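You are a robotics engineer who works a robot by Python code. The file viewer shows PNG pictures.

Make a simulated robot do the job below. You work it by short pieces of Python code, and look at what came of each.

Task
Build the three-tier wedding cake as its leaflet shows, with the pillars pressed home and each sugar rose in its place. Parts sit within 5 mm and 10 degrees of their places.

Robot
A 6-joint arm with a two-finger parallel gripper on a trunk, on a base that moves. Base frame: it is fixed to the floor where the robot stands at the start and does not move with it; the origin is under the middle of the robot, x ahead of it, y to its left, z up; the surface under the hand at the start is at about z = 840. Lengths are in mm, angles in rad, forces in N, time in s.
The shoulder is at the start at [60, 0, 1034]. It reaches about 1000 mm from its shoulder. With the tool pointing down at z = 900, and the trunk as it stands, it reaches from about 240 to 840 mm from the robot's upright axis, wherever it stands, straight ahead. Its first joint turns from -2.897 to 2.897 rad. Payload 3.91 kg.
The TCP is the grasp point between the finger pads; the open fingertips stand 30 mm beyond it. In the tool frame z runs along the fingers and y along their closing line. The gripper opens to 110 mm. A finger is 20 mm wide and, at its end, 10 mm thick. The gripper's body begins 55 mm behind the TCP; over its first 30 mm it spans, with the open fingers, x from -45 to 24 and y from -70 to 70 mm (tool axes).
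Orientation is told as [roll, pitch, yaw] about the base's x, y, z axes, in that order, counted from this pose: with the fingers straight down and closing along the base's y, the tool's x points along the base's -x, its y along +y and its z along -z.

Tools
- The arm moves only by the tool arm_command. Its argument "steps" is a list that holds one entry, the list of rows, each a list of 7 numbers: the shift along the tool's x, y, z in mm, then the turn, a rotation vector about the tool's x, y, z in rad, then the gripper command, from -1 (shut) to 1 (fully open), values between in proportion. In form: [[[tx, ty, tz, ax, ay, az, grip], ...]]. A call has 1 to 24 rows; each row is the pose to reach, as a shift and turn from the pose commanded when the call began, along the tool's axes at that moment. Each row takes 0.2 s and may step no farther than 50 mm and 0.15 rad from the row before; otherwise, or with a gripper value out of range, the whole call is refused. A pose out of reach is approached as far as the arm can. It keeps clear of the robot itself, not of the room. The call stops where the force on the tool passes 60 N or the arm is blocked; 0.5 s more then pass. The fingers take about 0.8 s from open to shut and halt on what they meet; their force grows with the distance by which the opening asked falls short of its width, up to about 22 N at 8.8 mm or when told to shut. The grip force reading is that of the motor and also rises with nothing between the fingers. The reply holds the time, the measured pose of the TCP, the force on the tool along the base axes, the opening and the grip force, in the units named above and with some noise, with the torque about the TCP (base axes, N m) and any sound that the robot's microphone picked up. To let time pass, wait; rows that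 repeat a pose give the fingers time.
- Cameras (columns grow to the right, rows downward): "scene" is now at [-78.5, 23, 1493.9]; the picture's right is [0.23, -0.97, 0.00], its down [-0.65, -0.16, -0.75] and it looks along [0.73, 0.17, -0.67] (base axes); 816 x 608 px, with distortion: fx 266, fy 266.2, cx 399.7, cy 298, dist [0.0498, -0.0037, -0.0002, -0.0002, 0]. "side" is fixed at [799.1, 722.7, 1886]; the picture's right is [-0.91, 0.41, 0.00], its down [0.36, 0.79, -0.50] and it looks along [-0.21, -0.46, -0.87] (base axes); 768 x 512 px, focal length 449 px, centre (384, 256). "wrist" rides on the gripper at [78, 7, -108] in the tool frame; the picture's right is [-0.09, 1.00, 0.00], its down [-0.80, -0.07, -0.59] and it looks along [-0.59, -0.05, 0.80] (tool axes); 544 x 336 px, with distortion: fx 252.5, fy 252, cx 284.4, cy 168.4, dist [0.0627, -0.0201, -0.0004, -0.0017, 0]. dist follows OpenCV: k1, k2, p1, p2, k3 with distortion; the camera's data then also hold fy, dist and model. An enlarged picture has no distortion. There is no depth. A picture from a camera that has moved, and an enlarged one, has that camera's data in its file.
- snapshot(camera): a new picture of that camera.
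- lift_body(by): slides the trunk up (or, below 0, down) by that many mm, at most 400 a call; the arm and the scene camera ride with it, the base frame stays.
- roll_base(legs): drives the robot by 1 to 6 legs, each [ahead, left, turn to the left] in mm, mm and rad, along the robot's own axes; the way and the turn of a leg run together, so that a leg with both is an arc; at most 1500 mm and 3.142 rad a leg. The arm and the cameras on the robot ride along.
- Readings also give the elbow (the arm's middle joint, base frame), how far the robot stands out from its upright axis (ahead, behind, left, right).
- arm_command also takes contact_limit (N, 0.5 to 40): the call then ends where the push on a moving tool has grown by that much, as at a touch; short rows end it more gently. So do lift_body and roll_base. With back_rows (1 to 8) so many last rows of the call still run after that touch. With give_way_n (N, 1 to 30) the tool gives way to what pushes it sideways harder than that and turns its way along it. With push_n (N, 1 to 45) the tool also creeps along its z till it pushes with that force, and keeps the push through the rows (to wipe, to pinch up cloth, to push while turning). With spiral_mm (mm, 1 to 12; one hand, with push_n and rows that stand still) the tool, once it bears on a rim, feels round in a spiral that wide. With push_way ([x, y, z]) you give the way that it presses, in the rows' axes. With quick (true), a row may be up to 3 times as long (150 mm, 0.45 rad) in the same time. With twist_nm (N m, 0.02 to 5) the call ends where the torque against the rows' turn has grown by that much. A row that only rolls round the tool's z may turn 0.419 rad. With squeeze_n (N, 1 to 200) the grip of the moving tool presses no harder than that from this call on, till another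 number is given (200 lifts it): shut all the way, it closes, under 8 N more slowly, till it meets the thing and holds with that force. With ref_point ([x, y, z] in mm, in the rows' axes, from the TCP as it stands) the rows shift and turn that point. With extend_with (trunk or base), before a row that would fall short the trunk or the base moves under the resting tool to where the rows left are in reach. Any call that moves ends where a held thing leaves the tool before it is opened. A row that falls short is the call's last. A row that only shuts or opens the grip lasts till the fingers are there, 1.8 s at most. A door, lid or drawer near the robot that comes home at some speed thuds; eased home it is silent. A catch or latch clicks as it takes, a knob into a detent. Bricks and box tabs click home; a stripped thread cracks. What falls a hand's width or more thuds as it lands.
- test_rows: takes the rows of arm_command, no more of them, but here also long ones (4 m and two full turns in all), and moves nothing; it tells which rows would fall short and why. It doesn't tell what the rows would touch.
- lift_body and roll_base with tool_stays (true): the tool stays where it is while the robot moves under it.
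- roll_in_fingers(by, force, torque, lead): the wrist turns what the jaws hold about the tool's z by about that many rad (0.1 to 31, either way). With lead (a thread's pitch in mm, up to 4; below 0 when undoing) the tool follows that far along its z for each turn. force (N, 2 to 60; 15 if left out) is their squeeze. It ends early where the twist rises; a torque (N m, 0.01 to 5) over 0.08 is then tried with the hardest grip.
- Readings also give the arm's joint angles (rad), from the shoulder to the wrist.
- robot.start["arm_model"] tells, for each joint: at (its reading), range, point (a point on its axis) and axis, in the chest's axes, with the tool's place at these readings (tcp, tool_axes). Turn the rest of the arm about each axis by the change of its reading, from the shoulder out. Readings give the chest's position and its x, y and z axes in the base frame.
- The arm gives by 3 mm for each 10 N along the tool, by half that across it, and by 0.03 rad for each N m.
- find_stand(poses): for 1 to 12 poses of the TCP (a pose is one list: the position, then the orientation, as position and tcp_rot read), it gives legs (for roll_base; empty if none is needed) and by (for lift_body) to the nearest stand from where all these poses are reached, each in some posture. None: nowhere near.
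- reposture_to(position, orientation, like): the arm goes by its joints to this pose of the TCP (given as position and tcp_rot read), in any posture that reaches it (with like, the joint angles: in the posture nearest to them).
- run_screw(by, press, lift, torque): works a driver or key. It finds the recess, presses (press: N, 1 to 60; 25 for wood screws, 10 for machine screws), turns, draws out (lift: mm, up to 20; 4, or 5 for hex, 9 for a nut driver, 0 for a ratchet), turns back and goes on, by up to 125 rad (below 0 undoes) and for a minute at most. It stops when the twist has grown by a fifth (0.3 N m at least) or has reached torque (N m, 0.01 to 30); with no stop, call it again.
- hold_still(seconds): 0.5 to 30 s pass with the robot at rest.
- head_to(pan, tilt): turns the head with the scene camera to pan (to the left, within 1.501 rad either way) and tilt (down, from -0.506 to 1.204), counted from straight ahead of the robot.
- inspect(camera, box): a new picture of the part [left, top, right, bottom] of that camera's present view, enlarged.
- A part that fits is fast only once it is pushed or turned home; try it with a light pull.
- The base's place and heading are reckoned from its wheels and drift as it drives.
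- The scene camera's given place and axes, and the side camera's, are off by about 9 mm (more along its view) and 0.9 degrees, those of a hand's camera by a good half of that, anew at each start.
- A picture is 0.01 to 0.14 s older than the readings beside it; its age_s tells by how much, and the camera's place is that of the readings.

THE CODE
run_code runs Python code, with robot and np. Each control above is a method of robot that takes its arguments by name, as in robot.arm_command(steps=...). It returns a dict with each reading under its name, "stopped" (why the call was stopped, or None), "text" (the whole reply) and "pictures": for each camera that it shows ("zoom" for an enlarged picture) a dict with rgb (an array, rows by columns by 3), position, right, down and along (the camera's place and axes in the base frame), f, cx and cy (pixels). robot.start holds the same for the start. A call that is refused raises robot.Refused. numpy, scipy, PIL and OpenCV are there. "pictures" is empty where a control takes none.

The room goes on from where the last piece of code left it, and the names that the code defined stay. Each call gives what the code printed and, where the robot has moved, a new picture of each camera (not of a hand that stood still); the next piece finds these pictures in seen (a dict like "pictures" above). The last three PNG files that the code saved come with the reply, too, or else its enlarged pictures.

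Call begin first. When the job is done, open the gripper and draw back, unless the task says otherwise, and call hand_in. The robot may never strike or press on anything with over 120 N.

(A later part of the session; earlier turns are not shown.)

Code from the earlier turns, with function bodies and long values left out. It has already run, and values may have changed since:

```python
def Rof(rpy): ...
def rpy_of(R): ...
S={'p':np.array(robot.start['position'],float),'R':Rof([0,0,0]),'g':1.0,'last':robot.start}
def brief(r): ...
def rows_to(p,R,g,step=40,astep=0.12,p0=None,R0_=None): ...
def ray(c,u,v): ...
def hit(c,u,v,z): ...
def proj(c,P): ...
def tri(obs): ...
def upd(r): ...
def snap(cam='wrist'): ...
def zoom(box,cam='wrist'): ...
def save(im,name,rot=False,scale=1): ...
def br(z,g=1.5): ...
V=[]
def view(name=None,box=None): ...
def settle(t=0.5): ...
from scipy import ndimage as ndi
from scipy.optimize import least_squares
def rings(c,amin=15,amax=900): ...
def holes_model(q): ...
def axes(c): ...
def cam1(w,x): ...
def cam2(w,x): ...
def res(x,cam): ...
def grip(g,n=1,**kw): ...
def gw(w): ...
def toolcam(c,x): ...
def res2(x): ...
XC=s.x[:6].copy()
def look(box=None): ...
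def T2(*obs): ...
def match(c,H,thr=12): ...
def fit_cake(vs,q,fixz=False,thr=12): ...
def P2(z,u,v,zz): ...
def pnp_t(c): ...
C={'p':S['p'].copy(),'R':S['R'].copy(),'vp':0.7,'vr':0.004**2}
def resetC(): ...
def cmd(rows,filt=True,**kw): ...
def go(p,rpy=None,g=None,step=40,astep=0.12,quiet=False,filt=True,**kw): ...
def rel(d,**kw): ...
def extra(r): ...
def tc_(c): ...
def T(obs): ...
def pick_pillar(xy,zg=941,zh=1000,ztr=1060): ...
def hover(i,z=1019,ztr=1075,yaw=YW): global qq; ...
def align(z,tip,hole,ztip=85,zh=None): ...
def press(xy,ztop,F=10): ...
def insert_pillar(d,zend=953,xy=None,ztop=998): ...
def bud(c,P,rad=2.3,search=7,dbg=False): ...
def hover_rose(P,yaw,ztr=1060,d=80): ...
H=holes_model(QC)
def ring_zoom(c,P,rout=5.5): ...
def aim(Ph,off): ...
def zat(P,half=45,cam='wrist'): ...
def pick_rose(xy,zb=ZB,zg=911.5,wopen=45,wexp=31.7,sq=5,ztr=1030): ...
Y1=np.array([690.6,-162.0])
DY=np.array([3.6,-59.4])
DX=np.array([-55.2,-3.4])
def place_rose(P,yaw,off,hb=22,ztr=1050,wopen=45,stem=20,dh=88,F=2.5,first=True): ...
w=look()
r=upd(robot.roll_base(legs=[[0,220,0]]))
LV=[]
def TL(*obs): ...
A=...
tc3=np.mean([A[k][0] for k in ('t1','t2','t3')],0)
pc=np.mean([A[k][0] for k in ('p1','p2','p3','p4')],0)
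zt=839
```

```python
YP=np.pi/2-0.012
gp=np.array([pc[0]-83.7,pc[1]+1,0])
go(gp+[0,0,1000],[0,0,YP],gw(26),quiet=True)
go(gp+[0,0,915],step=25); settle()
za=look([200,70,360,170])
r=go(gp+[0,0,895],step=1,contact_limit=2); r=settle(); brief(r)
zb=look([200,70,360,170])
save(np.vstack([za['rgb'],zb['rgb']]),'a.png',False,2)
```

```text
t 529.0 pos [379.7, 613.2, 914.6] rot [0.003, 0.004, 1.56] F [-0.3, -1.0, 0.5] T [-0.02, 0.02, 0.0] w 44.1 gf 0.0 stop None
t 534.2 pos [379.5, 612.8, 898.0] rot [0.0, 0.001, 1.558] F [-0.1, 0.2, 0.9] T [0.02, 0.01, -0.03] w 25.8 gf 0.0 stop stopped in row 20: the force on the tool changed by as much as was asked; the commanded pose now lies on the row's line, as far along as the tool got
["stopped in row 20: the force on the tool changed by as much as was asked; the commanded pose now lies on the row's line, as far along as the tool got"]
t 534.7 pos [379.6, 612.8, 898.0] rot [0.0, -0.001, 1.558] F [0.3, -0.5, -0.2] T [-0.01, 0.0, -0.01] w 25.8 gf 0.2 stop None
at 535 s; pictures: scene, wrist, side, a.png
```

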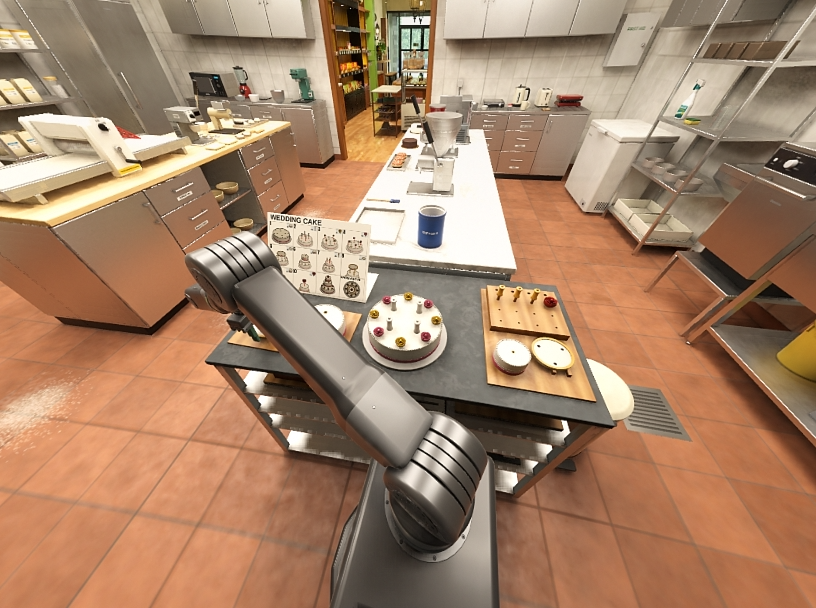

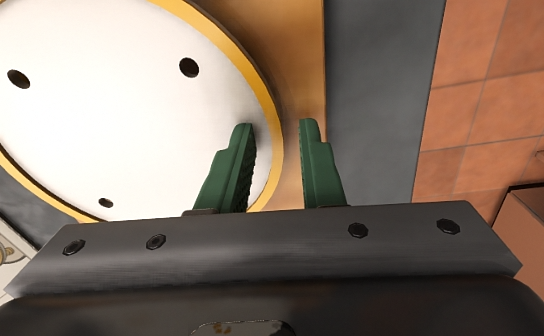

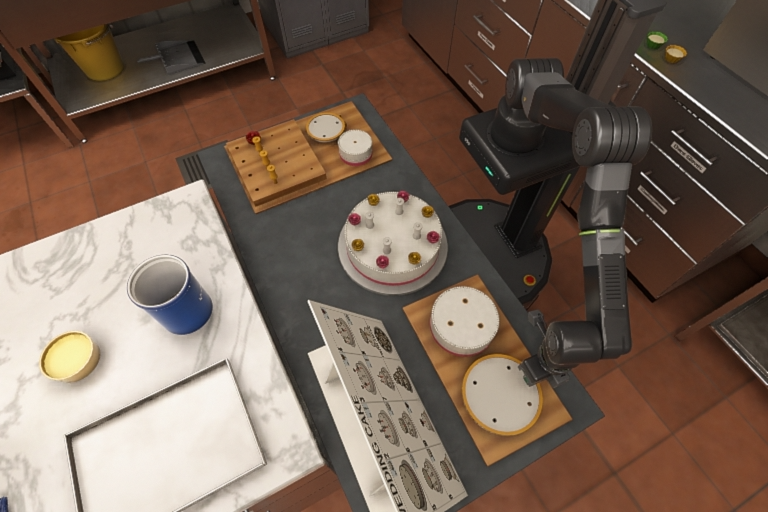

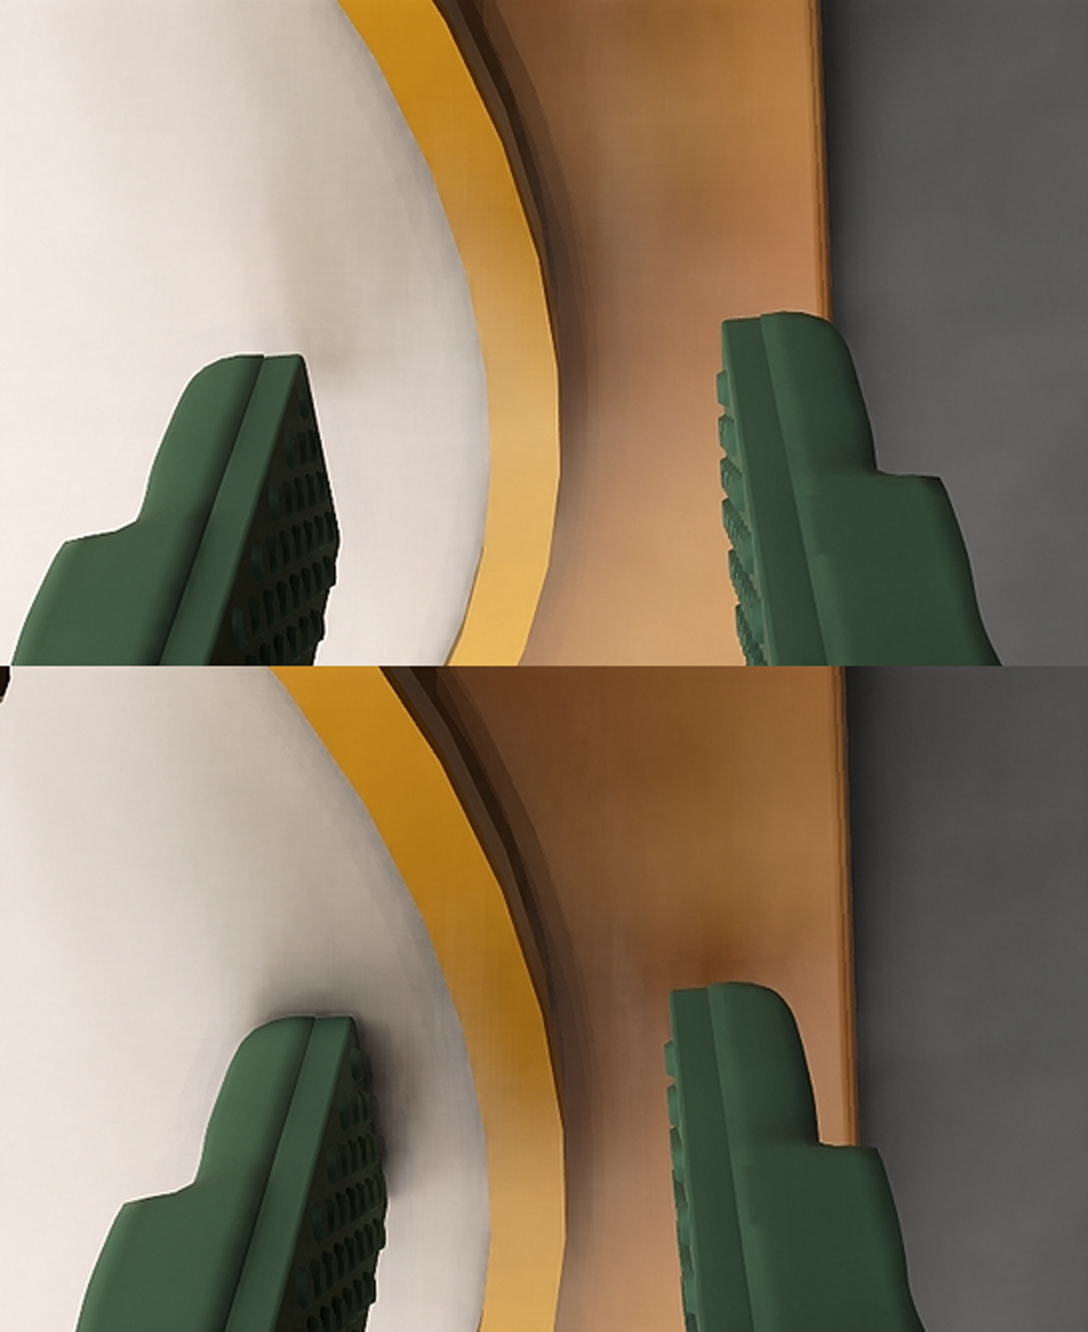

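```python
r=settle(2); print(extra(r),r['wrist_torque'])
r=grip(-1,squeeze_n=200); r=settle(); brief(r)
w0=look()
r=rel([0,0,15],step=2); r=settle(2); brief(r); print(extra(r))
w1=look(); save(np.vstack([w0['rgb'],w1['rgb']]),'a.png',False,2)
zs=zoom([450,335,570,445],'side'); save(zs,'b.png')
```

```text
['mean force: [0.22, 0.03, 0.03]'] [0.01, 0.03, 0.0]
t 538.2 pos [380.7, 613.3, 898.3] rot [0.002, -0.001, 1.562] F [0.3, 0.1, 0.2] T [0.01, 0.0, 0.03] w 6.9 gf 21.4 stop None
t 540.2 pos [379.4, 614.3, 912.8] rot [0.004, -0.001, 1.557] F [1.3, 0.7, -0.7] T [-0.01, 0.06, -0.02] w 6.9 gf 21.4 stop None
t 542.2 pos [379.4, 614.3, 912.8] rot [0.004, -0.001, 1.557] F [-0.2, -0.4, -0.8] T [-0.03, 0.07, 0.01] w 6.9 gf 21.7 stop None
['mean force: [0.19, -0.14, -1.16]']
at 542 s; pictures: scene, wrist, side, a.png, b.png
```

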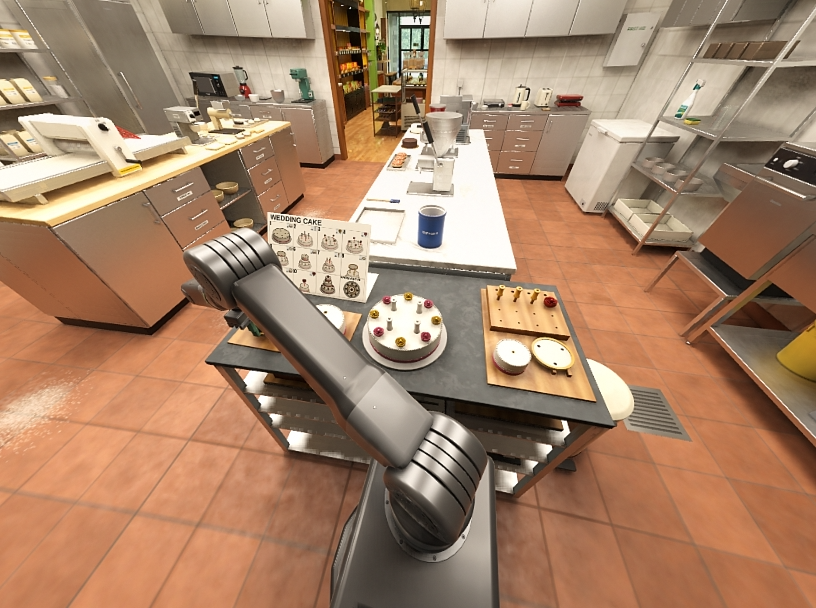

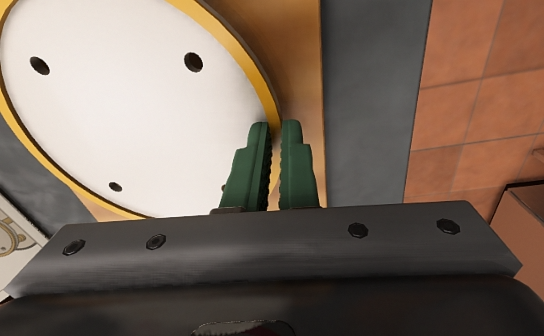

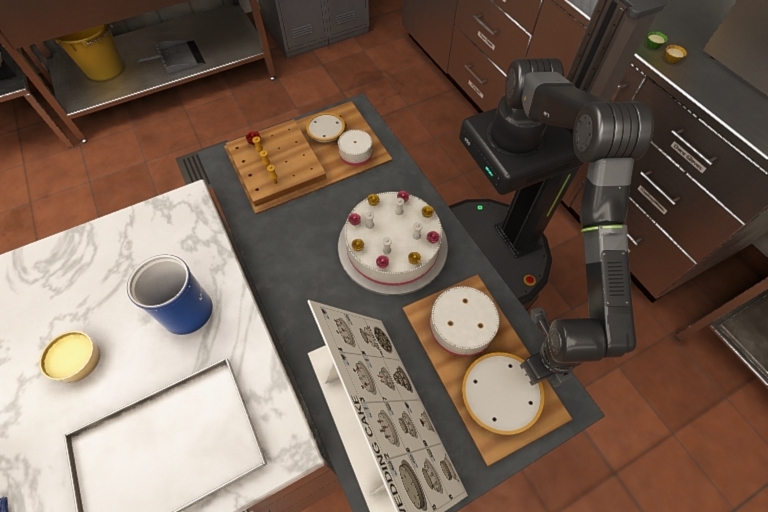

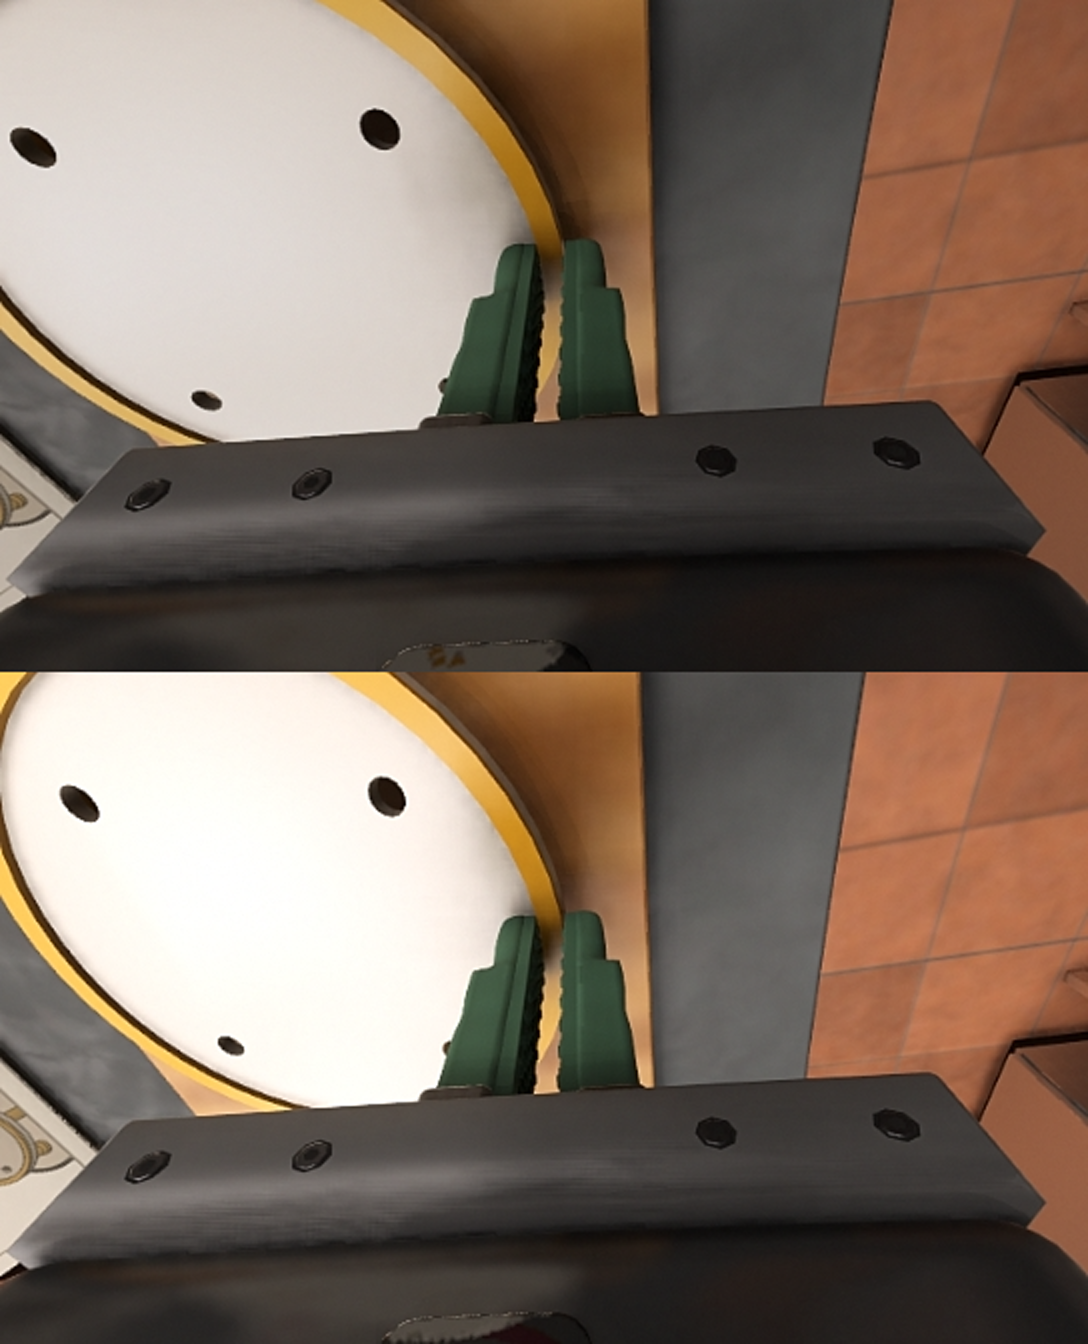

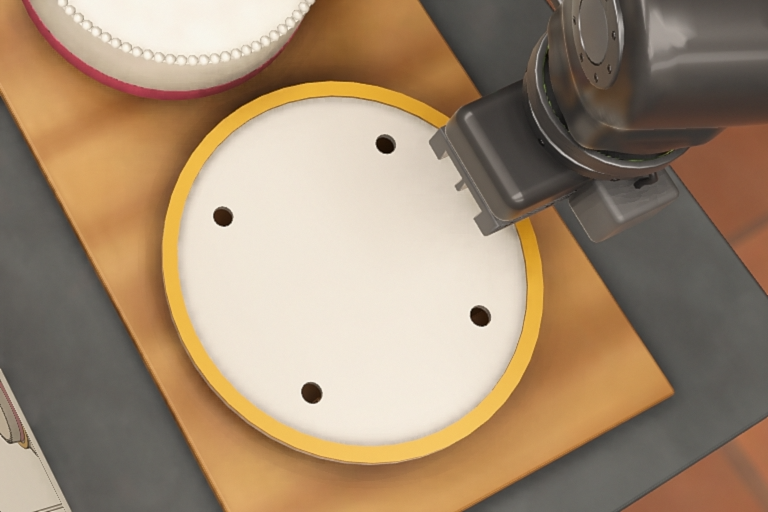

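```python
r=rel([0,0,-14],step=2); r=settle(1); print(extra(r))
lowv=cam2(V[1],XC)
for u,v in [(217,501),(240,500),(350,488),(370,487)]:
    print(hit(lowv,543-(u/2-.25),335-(v/2-.25),850).round(1))
def Rh(psi,alpha,side=1):
    z=np.array([np.cos(alpha)*np.cos(psi),np.cos(alpha)*np.sin(psi),-np.sin(alpha)])
    up=np.array([np.sin(alpha)*np.cos(psi),np.sin(alpha)*np.sin(psi),np.cos(alpha)])
    y=side*up; x=np.cross(y,z); return np.stack([x,y,z],1)
for side in (1,-1):
    R=Rh(0,0.2,side); print(side,R[:,0],rpy_of(R))
    rows=rows_to([380,612,1050],C['R'],1,4000,7,C['p'],C['R'])+rows_to([300,612,1000],R,1,4000,7,C['p'],C['R'])+rows_to([325,612,872],R,1,4000,7,C['p'],C['R'])+rows_to([325,612,1020],Rh(0,0,side),1,4000,7,C['p'],C['R'])+rows_to([427,145,1020],Rh(0.11,0,side),1,4000,7,C['p'],C['R'])+rows_to([427,145,965],Rh(0.11,0,side),1,4000,7,C['p'],C['R'])
    print(robot.test_rows(steps=[rows])['text'])
print(S['last']['joint angles'])
```

```text
t 544.3 pos [381.1, 613.0, 898.0] rot [0.0, 0.0, 1.56] F [0.1, 0.5, 0.2] T [-0.04, 0.0, -0.01] w 7.1 gf 22.6 stop None
['mean force: [-0.04, 0.4, 0.73]']
[401.  661.2 850. ]
[399.7 650.5 850. ]
[402.4 602.  850. ]
[401.4 592.5 850. ]
1 [-0.  1.  0.] [ 1.3708  0.     -1.5708]
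would fall short: row 2, 3, 4, 5, 6 (row 2: the arm can't take that pose from this posture; short by 58.0 mm and 1.955 rad; another posture of the arm reaches the last pose; with extend_with the robot looks for a place from which the rows are in reach)
-1 [ 0. -1.  0.] [-1.3708  0.      1.5708]
would fall short: row 5, 6 (row 5: joint 4 at its end (1 is at the shoulder); short by 7.0 mm and 0.0 rad; another posture of the arm reaches the last pose; with extend_with the robot looks for a place from which the rows are in reach)
[-1.182, 1.213, 0.0, 0.822, 0.002, 1.105, -0.377]
at 545 s; pictures: scene, wrist, side
```

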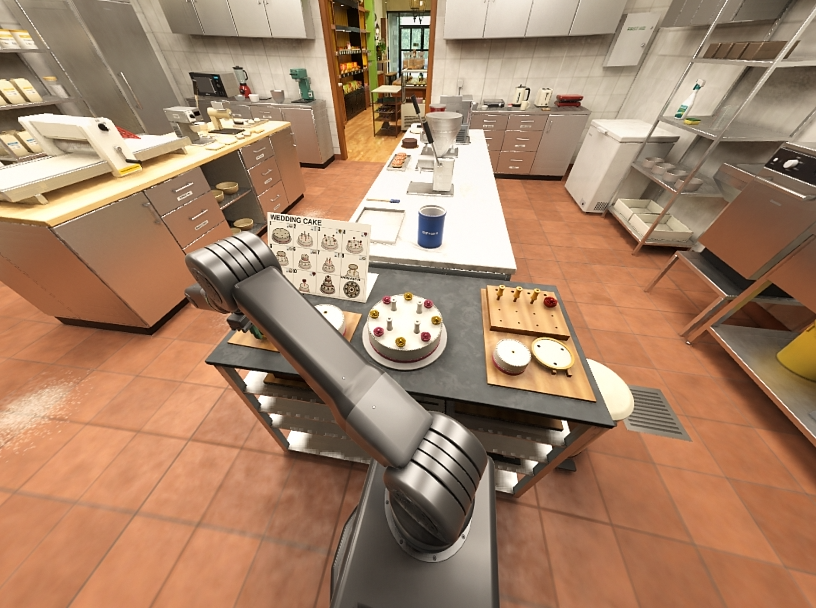

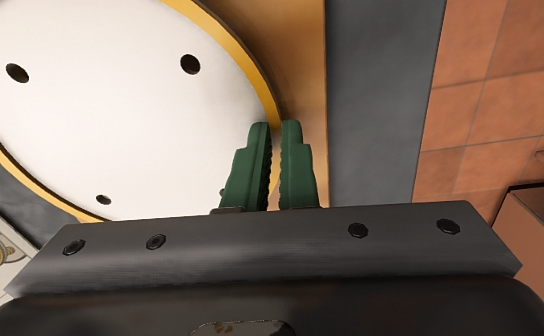

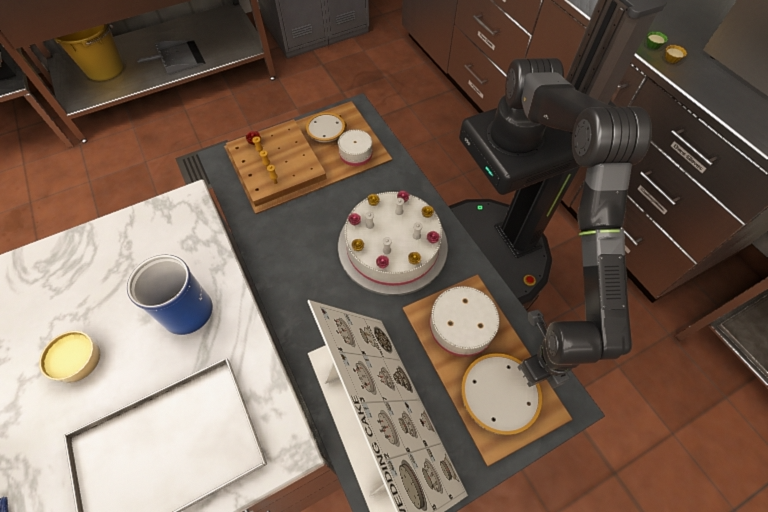

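```python
rel([0,0,1.5],quiet=True)
r=rel([-40,0,0],step=4,contact_limit=5); r=settle(1); print(extra(r))
rel([0,0,-1],quiet=True)
grip(gw(26)); rel([0,0,40],step=15,quiet=True)
go([440,600,1000],[0,0,1.2],1,quiet=True); settle(); w0=look()
go([430,612,1010],[0,0,0],1,quiet=True); settle(); w1=look()
save(np.vstack([w0['rgb'],w1['rgb']]),'a.png',False,2)
```

```text
t 548.4 pos [339.5, 612.8, 899.8] rot [0.003, 0.001, 1.56] F [0.5, -0.2, -0.6] T [0.01, -0.01, -0.04] w 6.7 gf 22.6 stop None
['mean force: [-0.11, 0.24, -1.07]']
at 557 s; pictures: scene, wrist, side, a.png
```

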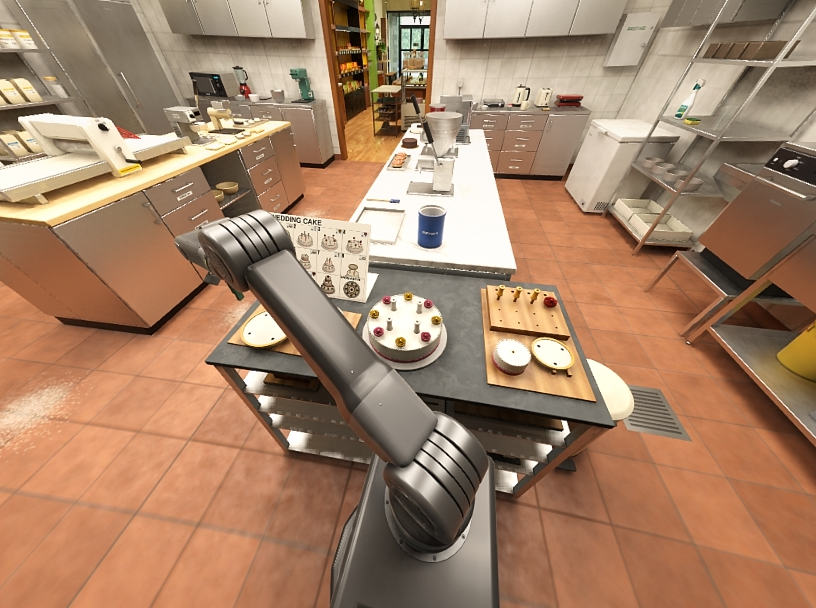

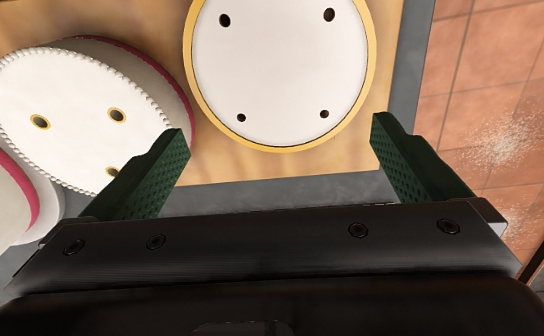

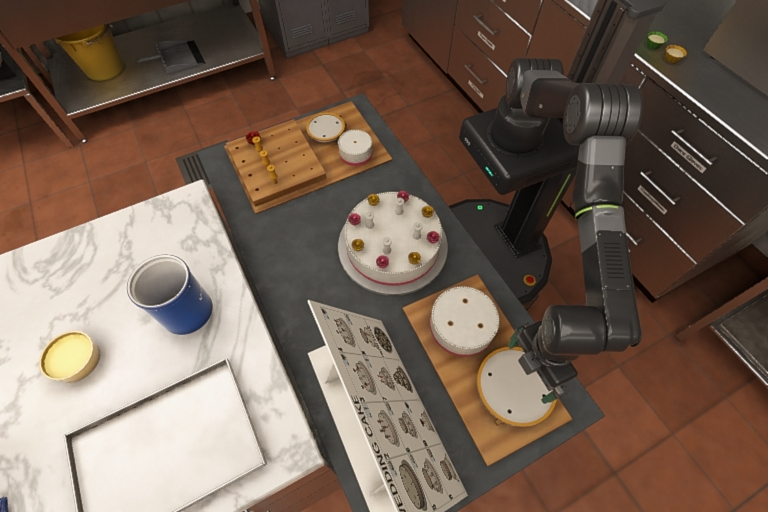

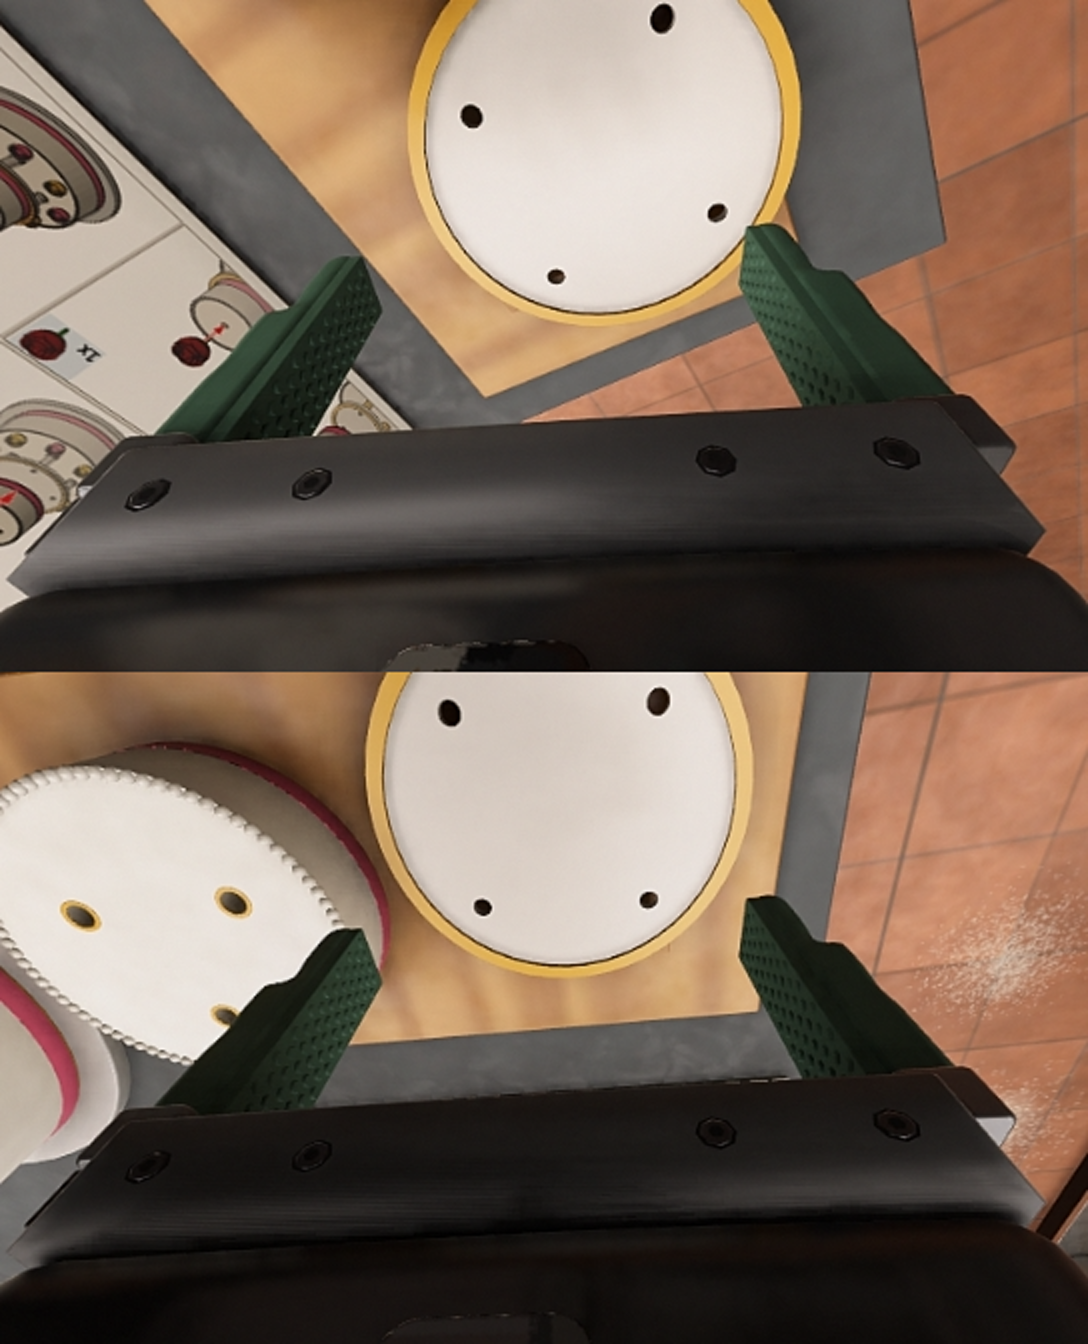

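```python
def darkholes(c,H,rad=4.2,thr=8):
    g=c['rgb'].astype(float).mean(2); ob=[]; Y,X=np.indices(g.shape)
    for i,P in enumerate(H):
        uv=proj(c,P)[0]; k=c['f']/((np.array(P)-c['position'])@c['along'])
        if not(6<uv[0]<g.shape[1]-6 and 6<uv[1]<g.shape[0]-6): continue
        rr=np.hypot(X-uv[0],Y-uv[1]); win=rr<(thr+rad)*k
        b=np.percentile(g[win],75); m=(g<0.72*b)&win
        lab,n=ndi.label(ndi.binary_fill_holes(m))
        best=None
        for l in range(1,n+1):
            mm=lab==l; r=np.sqrt(mm.sum()/np.pi)/k
            if 0.7*rad<r<1.35*rad and not (mm&(rr>(thr+rad)*k-1.2)).any():
                d=np.hypot(X[mm].mean()-uv[0],Y[mm].mean()-uv[1])
                if best is None or d<best[0]: best=(d,X[mm].mean(),Y[mm].mean())
        if best: ob.append((i,best[1],best[2]))
    return np.array(ob)
def ringpts(q,n,r): return np.array([[q[0]+r*np.cos(q[3]+k*2*np.pi/n),q[1]+r*np.sin(q[3]+k*2*np.pi/n),q[2]] for k in range(n)])
def fit_ring(vs,q,n,r,rad=4.2,fixz=False,thr=8):
    obs=[darkholes(c,ringpts(q,n,r),rad,thr) for c in vs]
    def f(x):
        Hh=ringpts(x,n,r)
        return np.concatenate([(proj(c,Hh[o[:,0].astype(int)])-o[:,1:]).ravel() for c,o in zip(vs,obs) if len(o)]+[[(x[2]-q[2])*(10 if fixz else 0.01)]])
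    s=least_squares(f,q[:4]); print('fit',s.x.round(3),'deg',np.degrees(s.x[3]).round(1),'rms',np.sqrt(np.mean(s.fun**2)).round(2),[len(o) for o in obs]); return s.x
q=[424,612.3,869,np.radians(44.3)]
fit_ring([w0],q,4,62);fit_ring([w1],q,4,62); QP=fit_ring([w0,w1],q,4,62)
go([330,612,1040],[0,0,1.57],gw(34),quiet=True)
go([280,612,1020],Rh(0,0.2,-1),quiet=True); print(S['last']['joint angles'])
go([250,612,900],Rh(0,0.2,-1),step=25); settle(); print(S['last']['text'])
w=look(); save(np.rot90(w['rgb']),'a.png',False,2)
```

```text
fit [425.144 612.097 868.636   0.753] deg 43.1 rms 0.14 [4]
fit [423.991 610.892 868.457   0.752] deg 43.1 rms 0.09 [4]
fit [424.502 611.528 868.983   0.753] deg 43.2 rms 0.68 [4, 4]
[-1.553, 1.152, 0.0, 1.314, -1.459, 1.405, 0.892]
t 565.4 pos [250.1, 609.6, 899.7] rot [-1.373, -0.007, 1.572] F [-0.9, 0.2, -0.4] T [-0.03, 0.0, 0.02] w 33.6 gf 0.0 stop None
clock: 565.9
position: [250.2, 609.7, 899.8]
tcp_rot: [-1.371, -0.004, 1.57]
force: [-0.8, -0.1, 0.6]
mean force: [0.46, -0.17, 0.12]
wrist_torque: [-0.01, 0.0, -0.01]
gripper_width: 33.6
grip_force: 0.1
joint angles: [-1.602, 1.379, 0.0, 1.234, -1.442, 1.415, 1.042]
elbow: [50.6, 412.9, 1247.8]
trunk travel left (down, up): [-529.0, 11.0]
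robot x, y, heading: [-0.7, 0.6, 0.005]
stands out: [285.0, 280.0, 658.0, 280.0]
chest position: [0.9, 2.7, 1113.0]
chest axes: [[1.0, 0.0023, 0.0005], [-0.0023, 1.0, -0.0025], [-0.0005, 0.0025, 1.0]]
head pan, tilt: [0.236, 0.728]
at 566 s; pictures: scene, wrist, side, a.png
```

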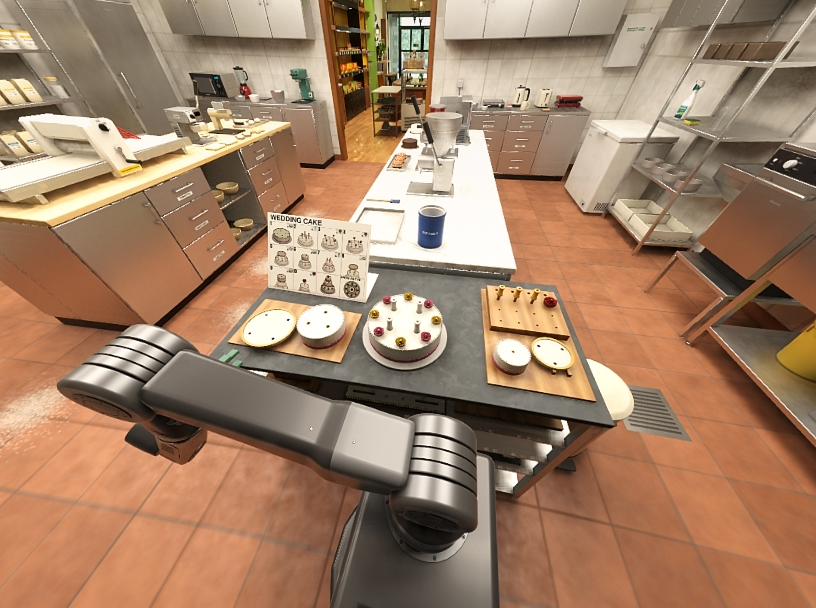

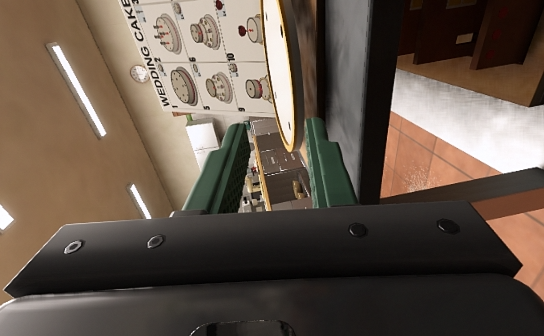

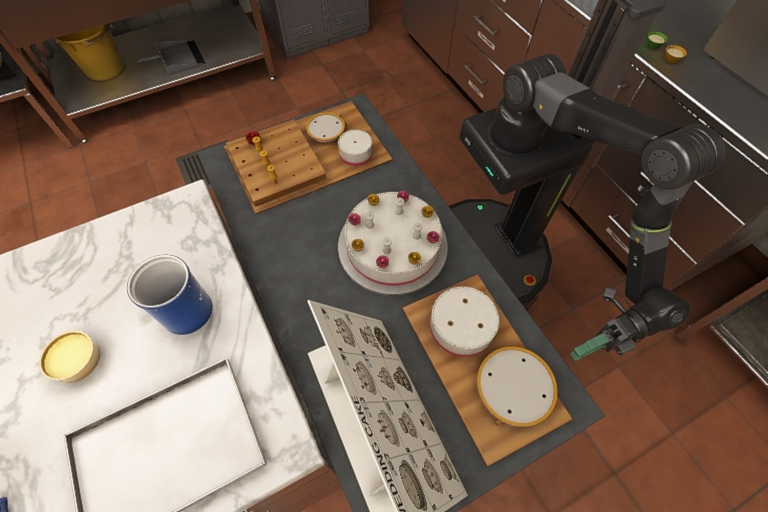

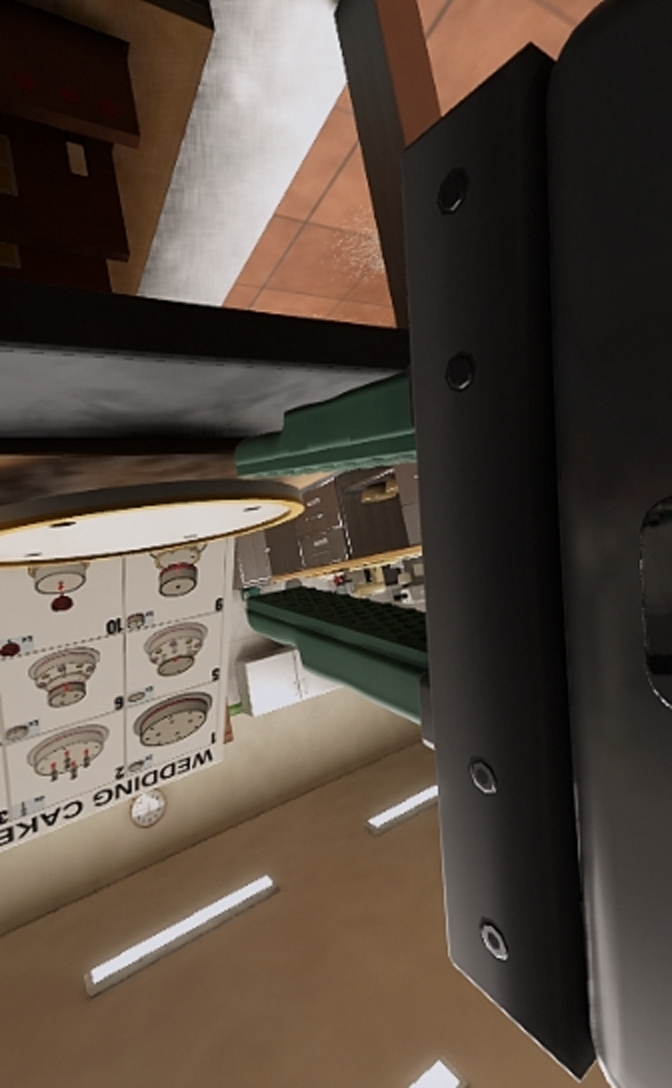

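```python
def up(c,g=1.6): return np.rot90(br(c,g),-1)
go([235,600,868],Rh(0.25*0,0.0,-1),step=20); settle()
za=look([235,0,325,170]); w=look()
print(za['rgb'].shape,za['position'])
save(up(za,3),'a.png',False,2); save(up(w,2),'b.png',False,1.5)
```

```text
t 566.7 pos [236.2, 599.7, 869.8] rot [-1.573, 0.001, 1.569] F [-0.1, -0.2, -0.5] T [-0.03, -0.01, 0.0] w 33.6 gf 0.0 stop None
(333, 544, 3) [130.0801 525.5413 858.0738]
at 567 s; pictures: scene, wrist, side, a.png, b.png
```

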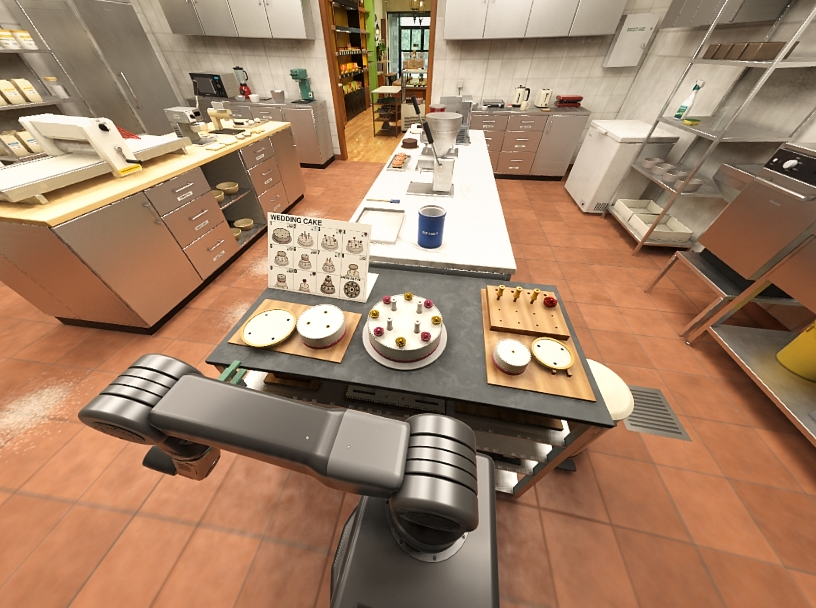

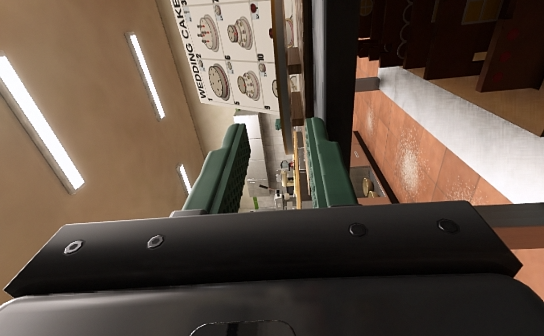

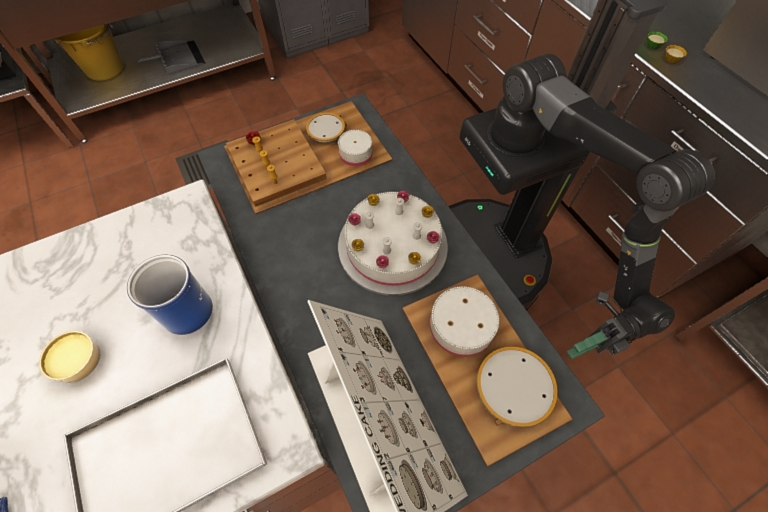

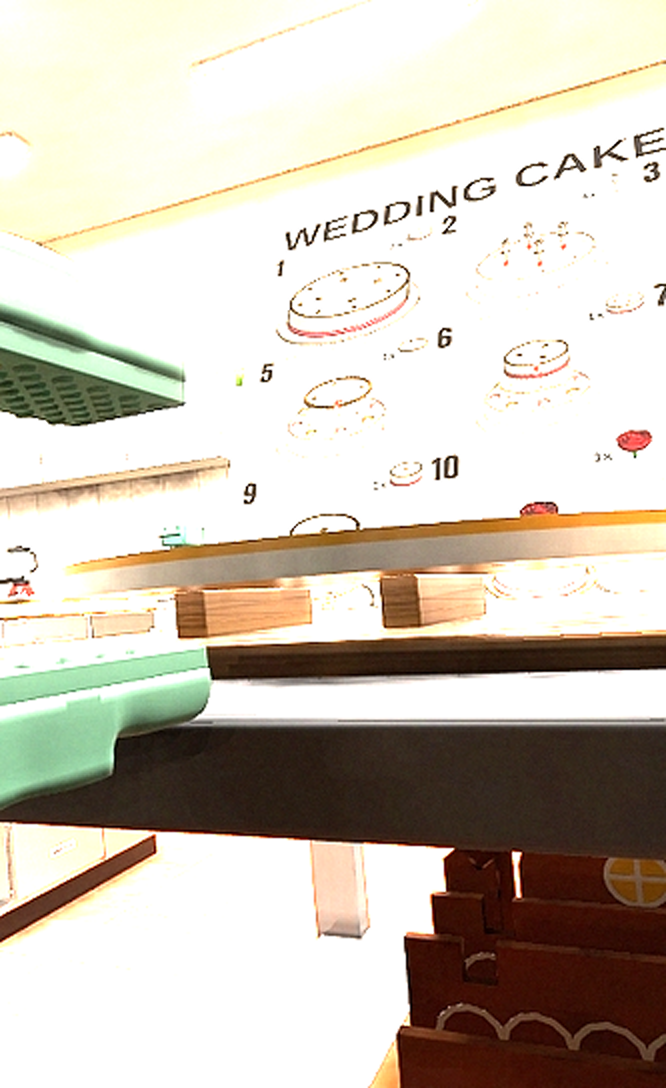

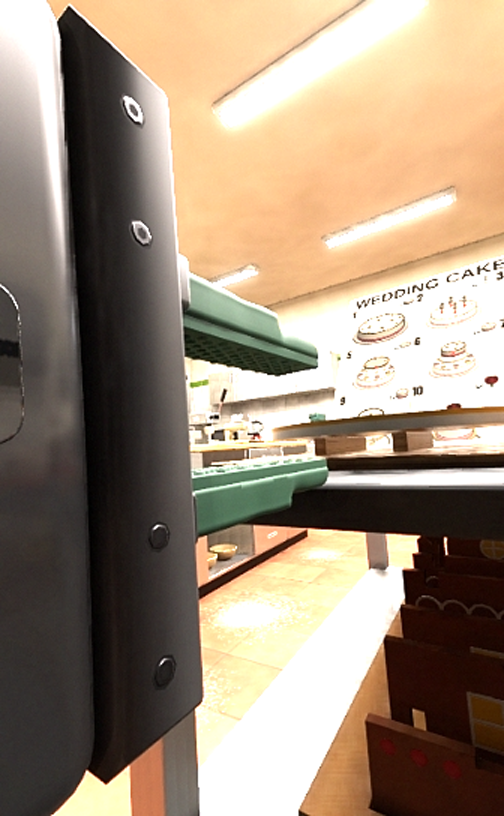

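```python
go([235,690,868],step=25); settle()
zb=look([235,0,325,170]); 
zb=look([245,0,335,100])
save(up(zb,2.5),'a.png',False,2)
def UP(c,x,y):  # pixel in 2x rotated picture -> original
    return (y/2-.25, c['rgb'].shape[0]-1-(x/2-.25))
```

```text
t 569.1 pos [235.4, 691.9, 866.0] rot [-1.573, 0.001, 1.569] F [0.2, 0.3, 0.0] T [-0.01, -0.01, 0.01] w 33.6 gf 0.1 stop None
at 570 s; pictures: scene, wrist, side, a.png
```

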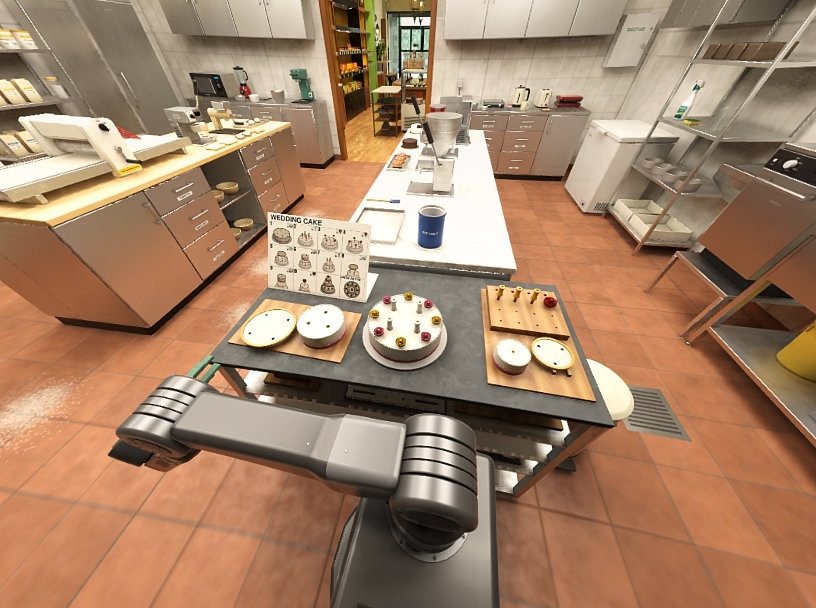

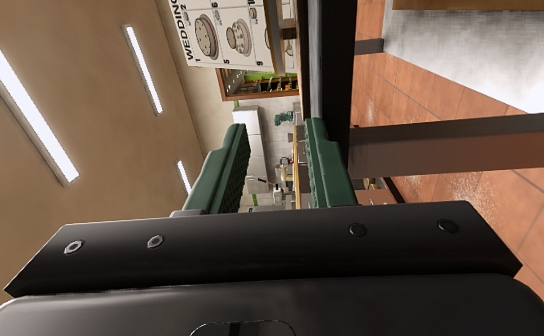

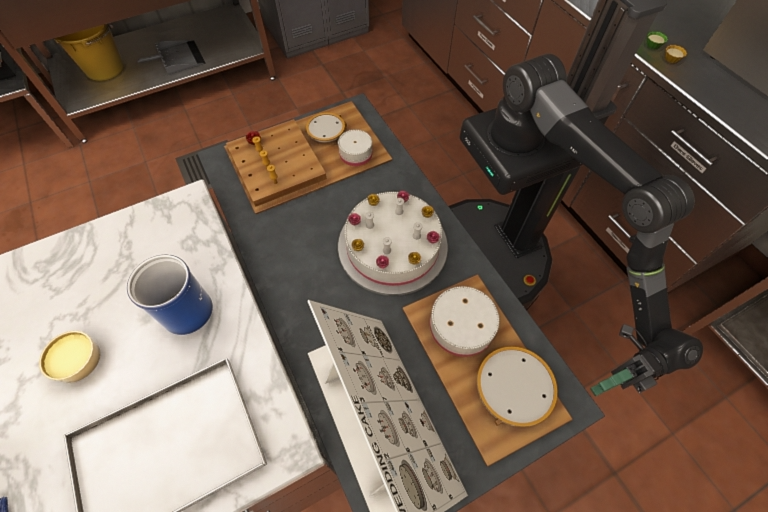

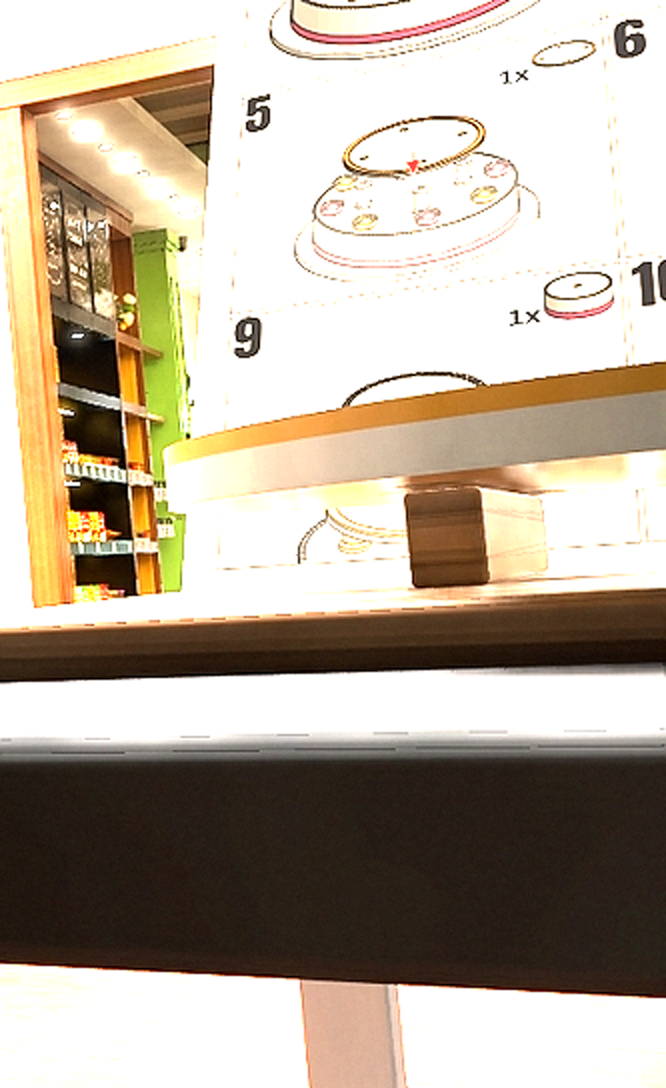

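```python
def TU(*obs):
    P,e=tri([(c,)+UP(c,x,y) for c,x,y in obs]); return P.round(1),e
print('rail TL',TU((za,175,592),(zb,404,491)),'TR',TU((za,203,590),(zb,480,488)),'BR',TU((za,206,636),(zb,490,583)),'BL',TU((za,178,638),(zb,412,587)))
print('rail far TR',TU((za,310,590),(zb,541,497)))
def hitx(c,x,y,X):
    o,d=ray(c,*UP(c,x,y)); return (o+d*(X-o[0])/d[0]).round(1)
print('board top/bottom',hitx(zb,450,612,349),hitx(zb,450,668,349),'table top/bottom',hitx(zb,450,738,281),hitx(zb,450,985,281))
print('plate',hitx(zb,640,366,338),hitx(zb,640,393,338),hitx(zb,640,452,338))
print('za board',hitx(za,400,643,350),hitx(za,400,675,350),'table',hitx(za,400,722,284),'plate',hitx(za,400,527,338),hitx(za,400,572,338))
print('rail2',hitx(za,381,575,390),hitx(za,417,573,390))
```

```text
rail TL (array([403.4, 663.8, 862.6]), [0.49, 0.49]) TR (array([402. , 654. , 862.3]), [0.71, 0.71]) BR (array([401.2, 653.8, 849. ]), [0.61, 0.61]) BL (array([403.4, 663.9, 848.9]), [0.49, 0.49])
rail far TR (array([499.9, 657.2, 861.8]), [0.0, 0.0])
board top/bottom [349.  651.1 846.5] [349.  651.7 840.2] table top/bottom [281.  641.6 839. ] [281.  643.3 819.9]
plate [338.  630.1 870.8] [338.  630.3 868.1] [338.  630.8 862.1]
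za board [350.  585.6 847.8] [350.  586.2 841.2] table [284.  568.6 839.4] plate [338.  580.4 871.3] [338.  581.2 862.4]
rail2 [390.  599.7 863.1] [390.  591.1 862.9]
at 570 s; pictures: none, as the robot has not moved
```

```python
PSI=0.0; AL=0.06
R=Rh(PSI,AL,-1)
def tcp_for_tip(tip,R,w):  # lower finger's pad edge at 'tip'
    return np.array(tip)-R@np.array([0,w/2,30.])
go([235,611.5,880],R,gw(22),step=25,quiet=True)
pt=tcp_for_tip([330,611.5,859.6],R,22); print(pt)
go(pt+[-40,0,4],step=10,contact_limit=3,quiet=True)
go(pt,step=5,contact_limit=3); settle()
za=look([240,60,330,190]); save(up(za,2),'a.png',False,2)
zs=zoom([490,320,620,420],'side'); save(zs,'b.png')
```

```text
[300.7136 611.5    872.3791]
t 574.5 pos [301.4, 610.5, 873.2] rot [-1.512, -0.004, 1.57] F [0.0, 0.6, 0.4] T [0.0, -0.03, 0.0] w 21.4 gf 0.1 stop None
at 575 s; pictures: scene, wrist, side, a.png, b.png
```

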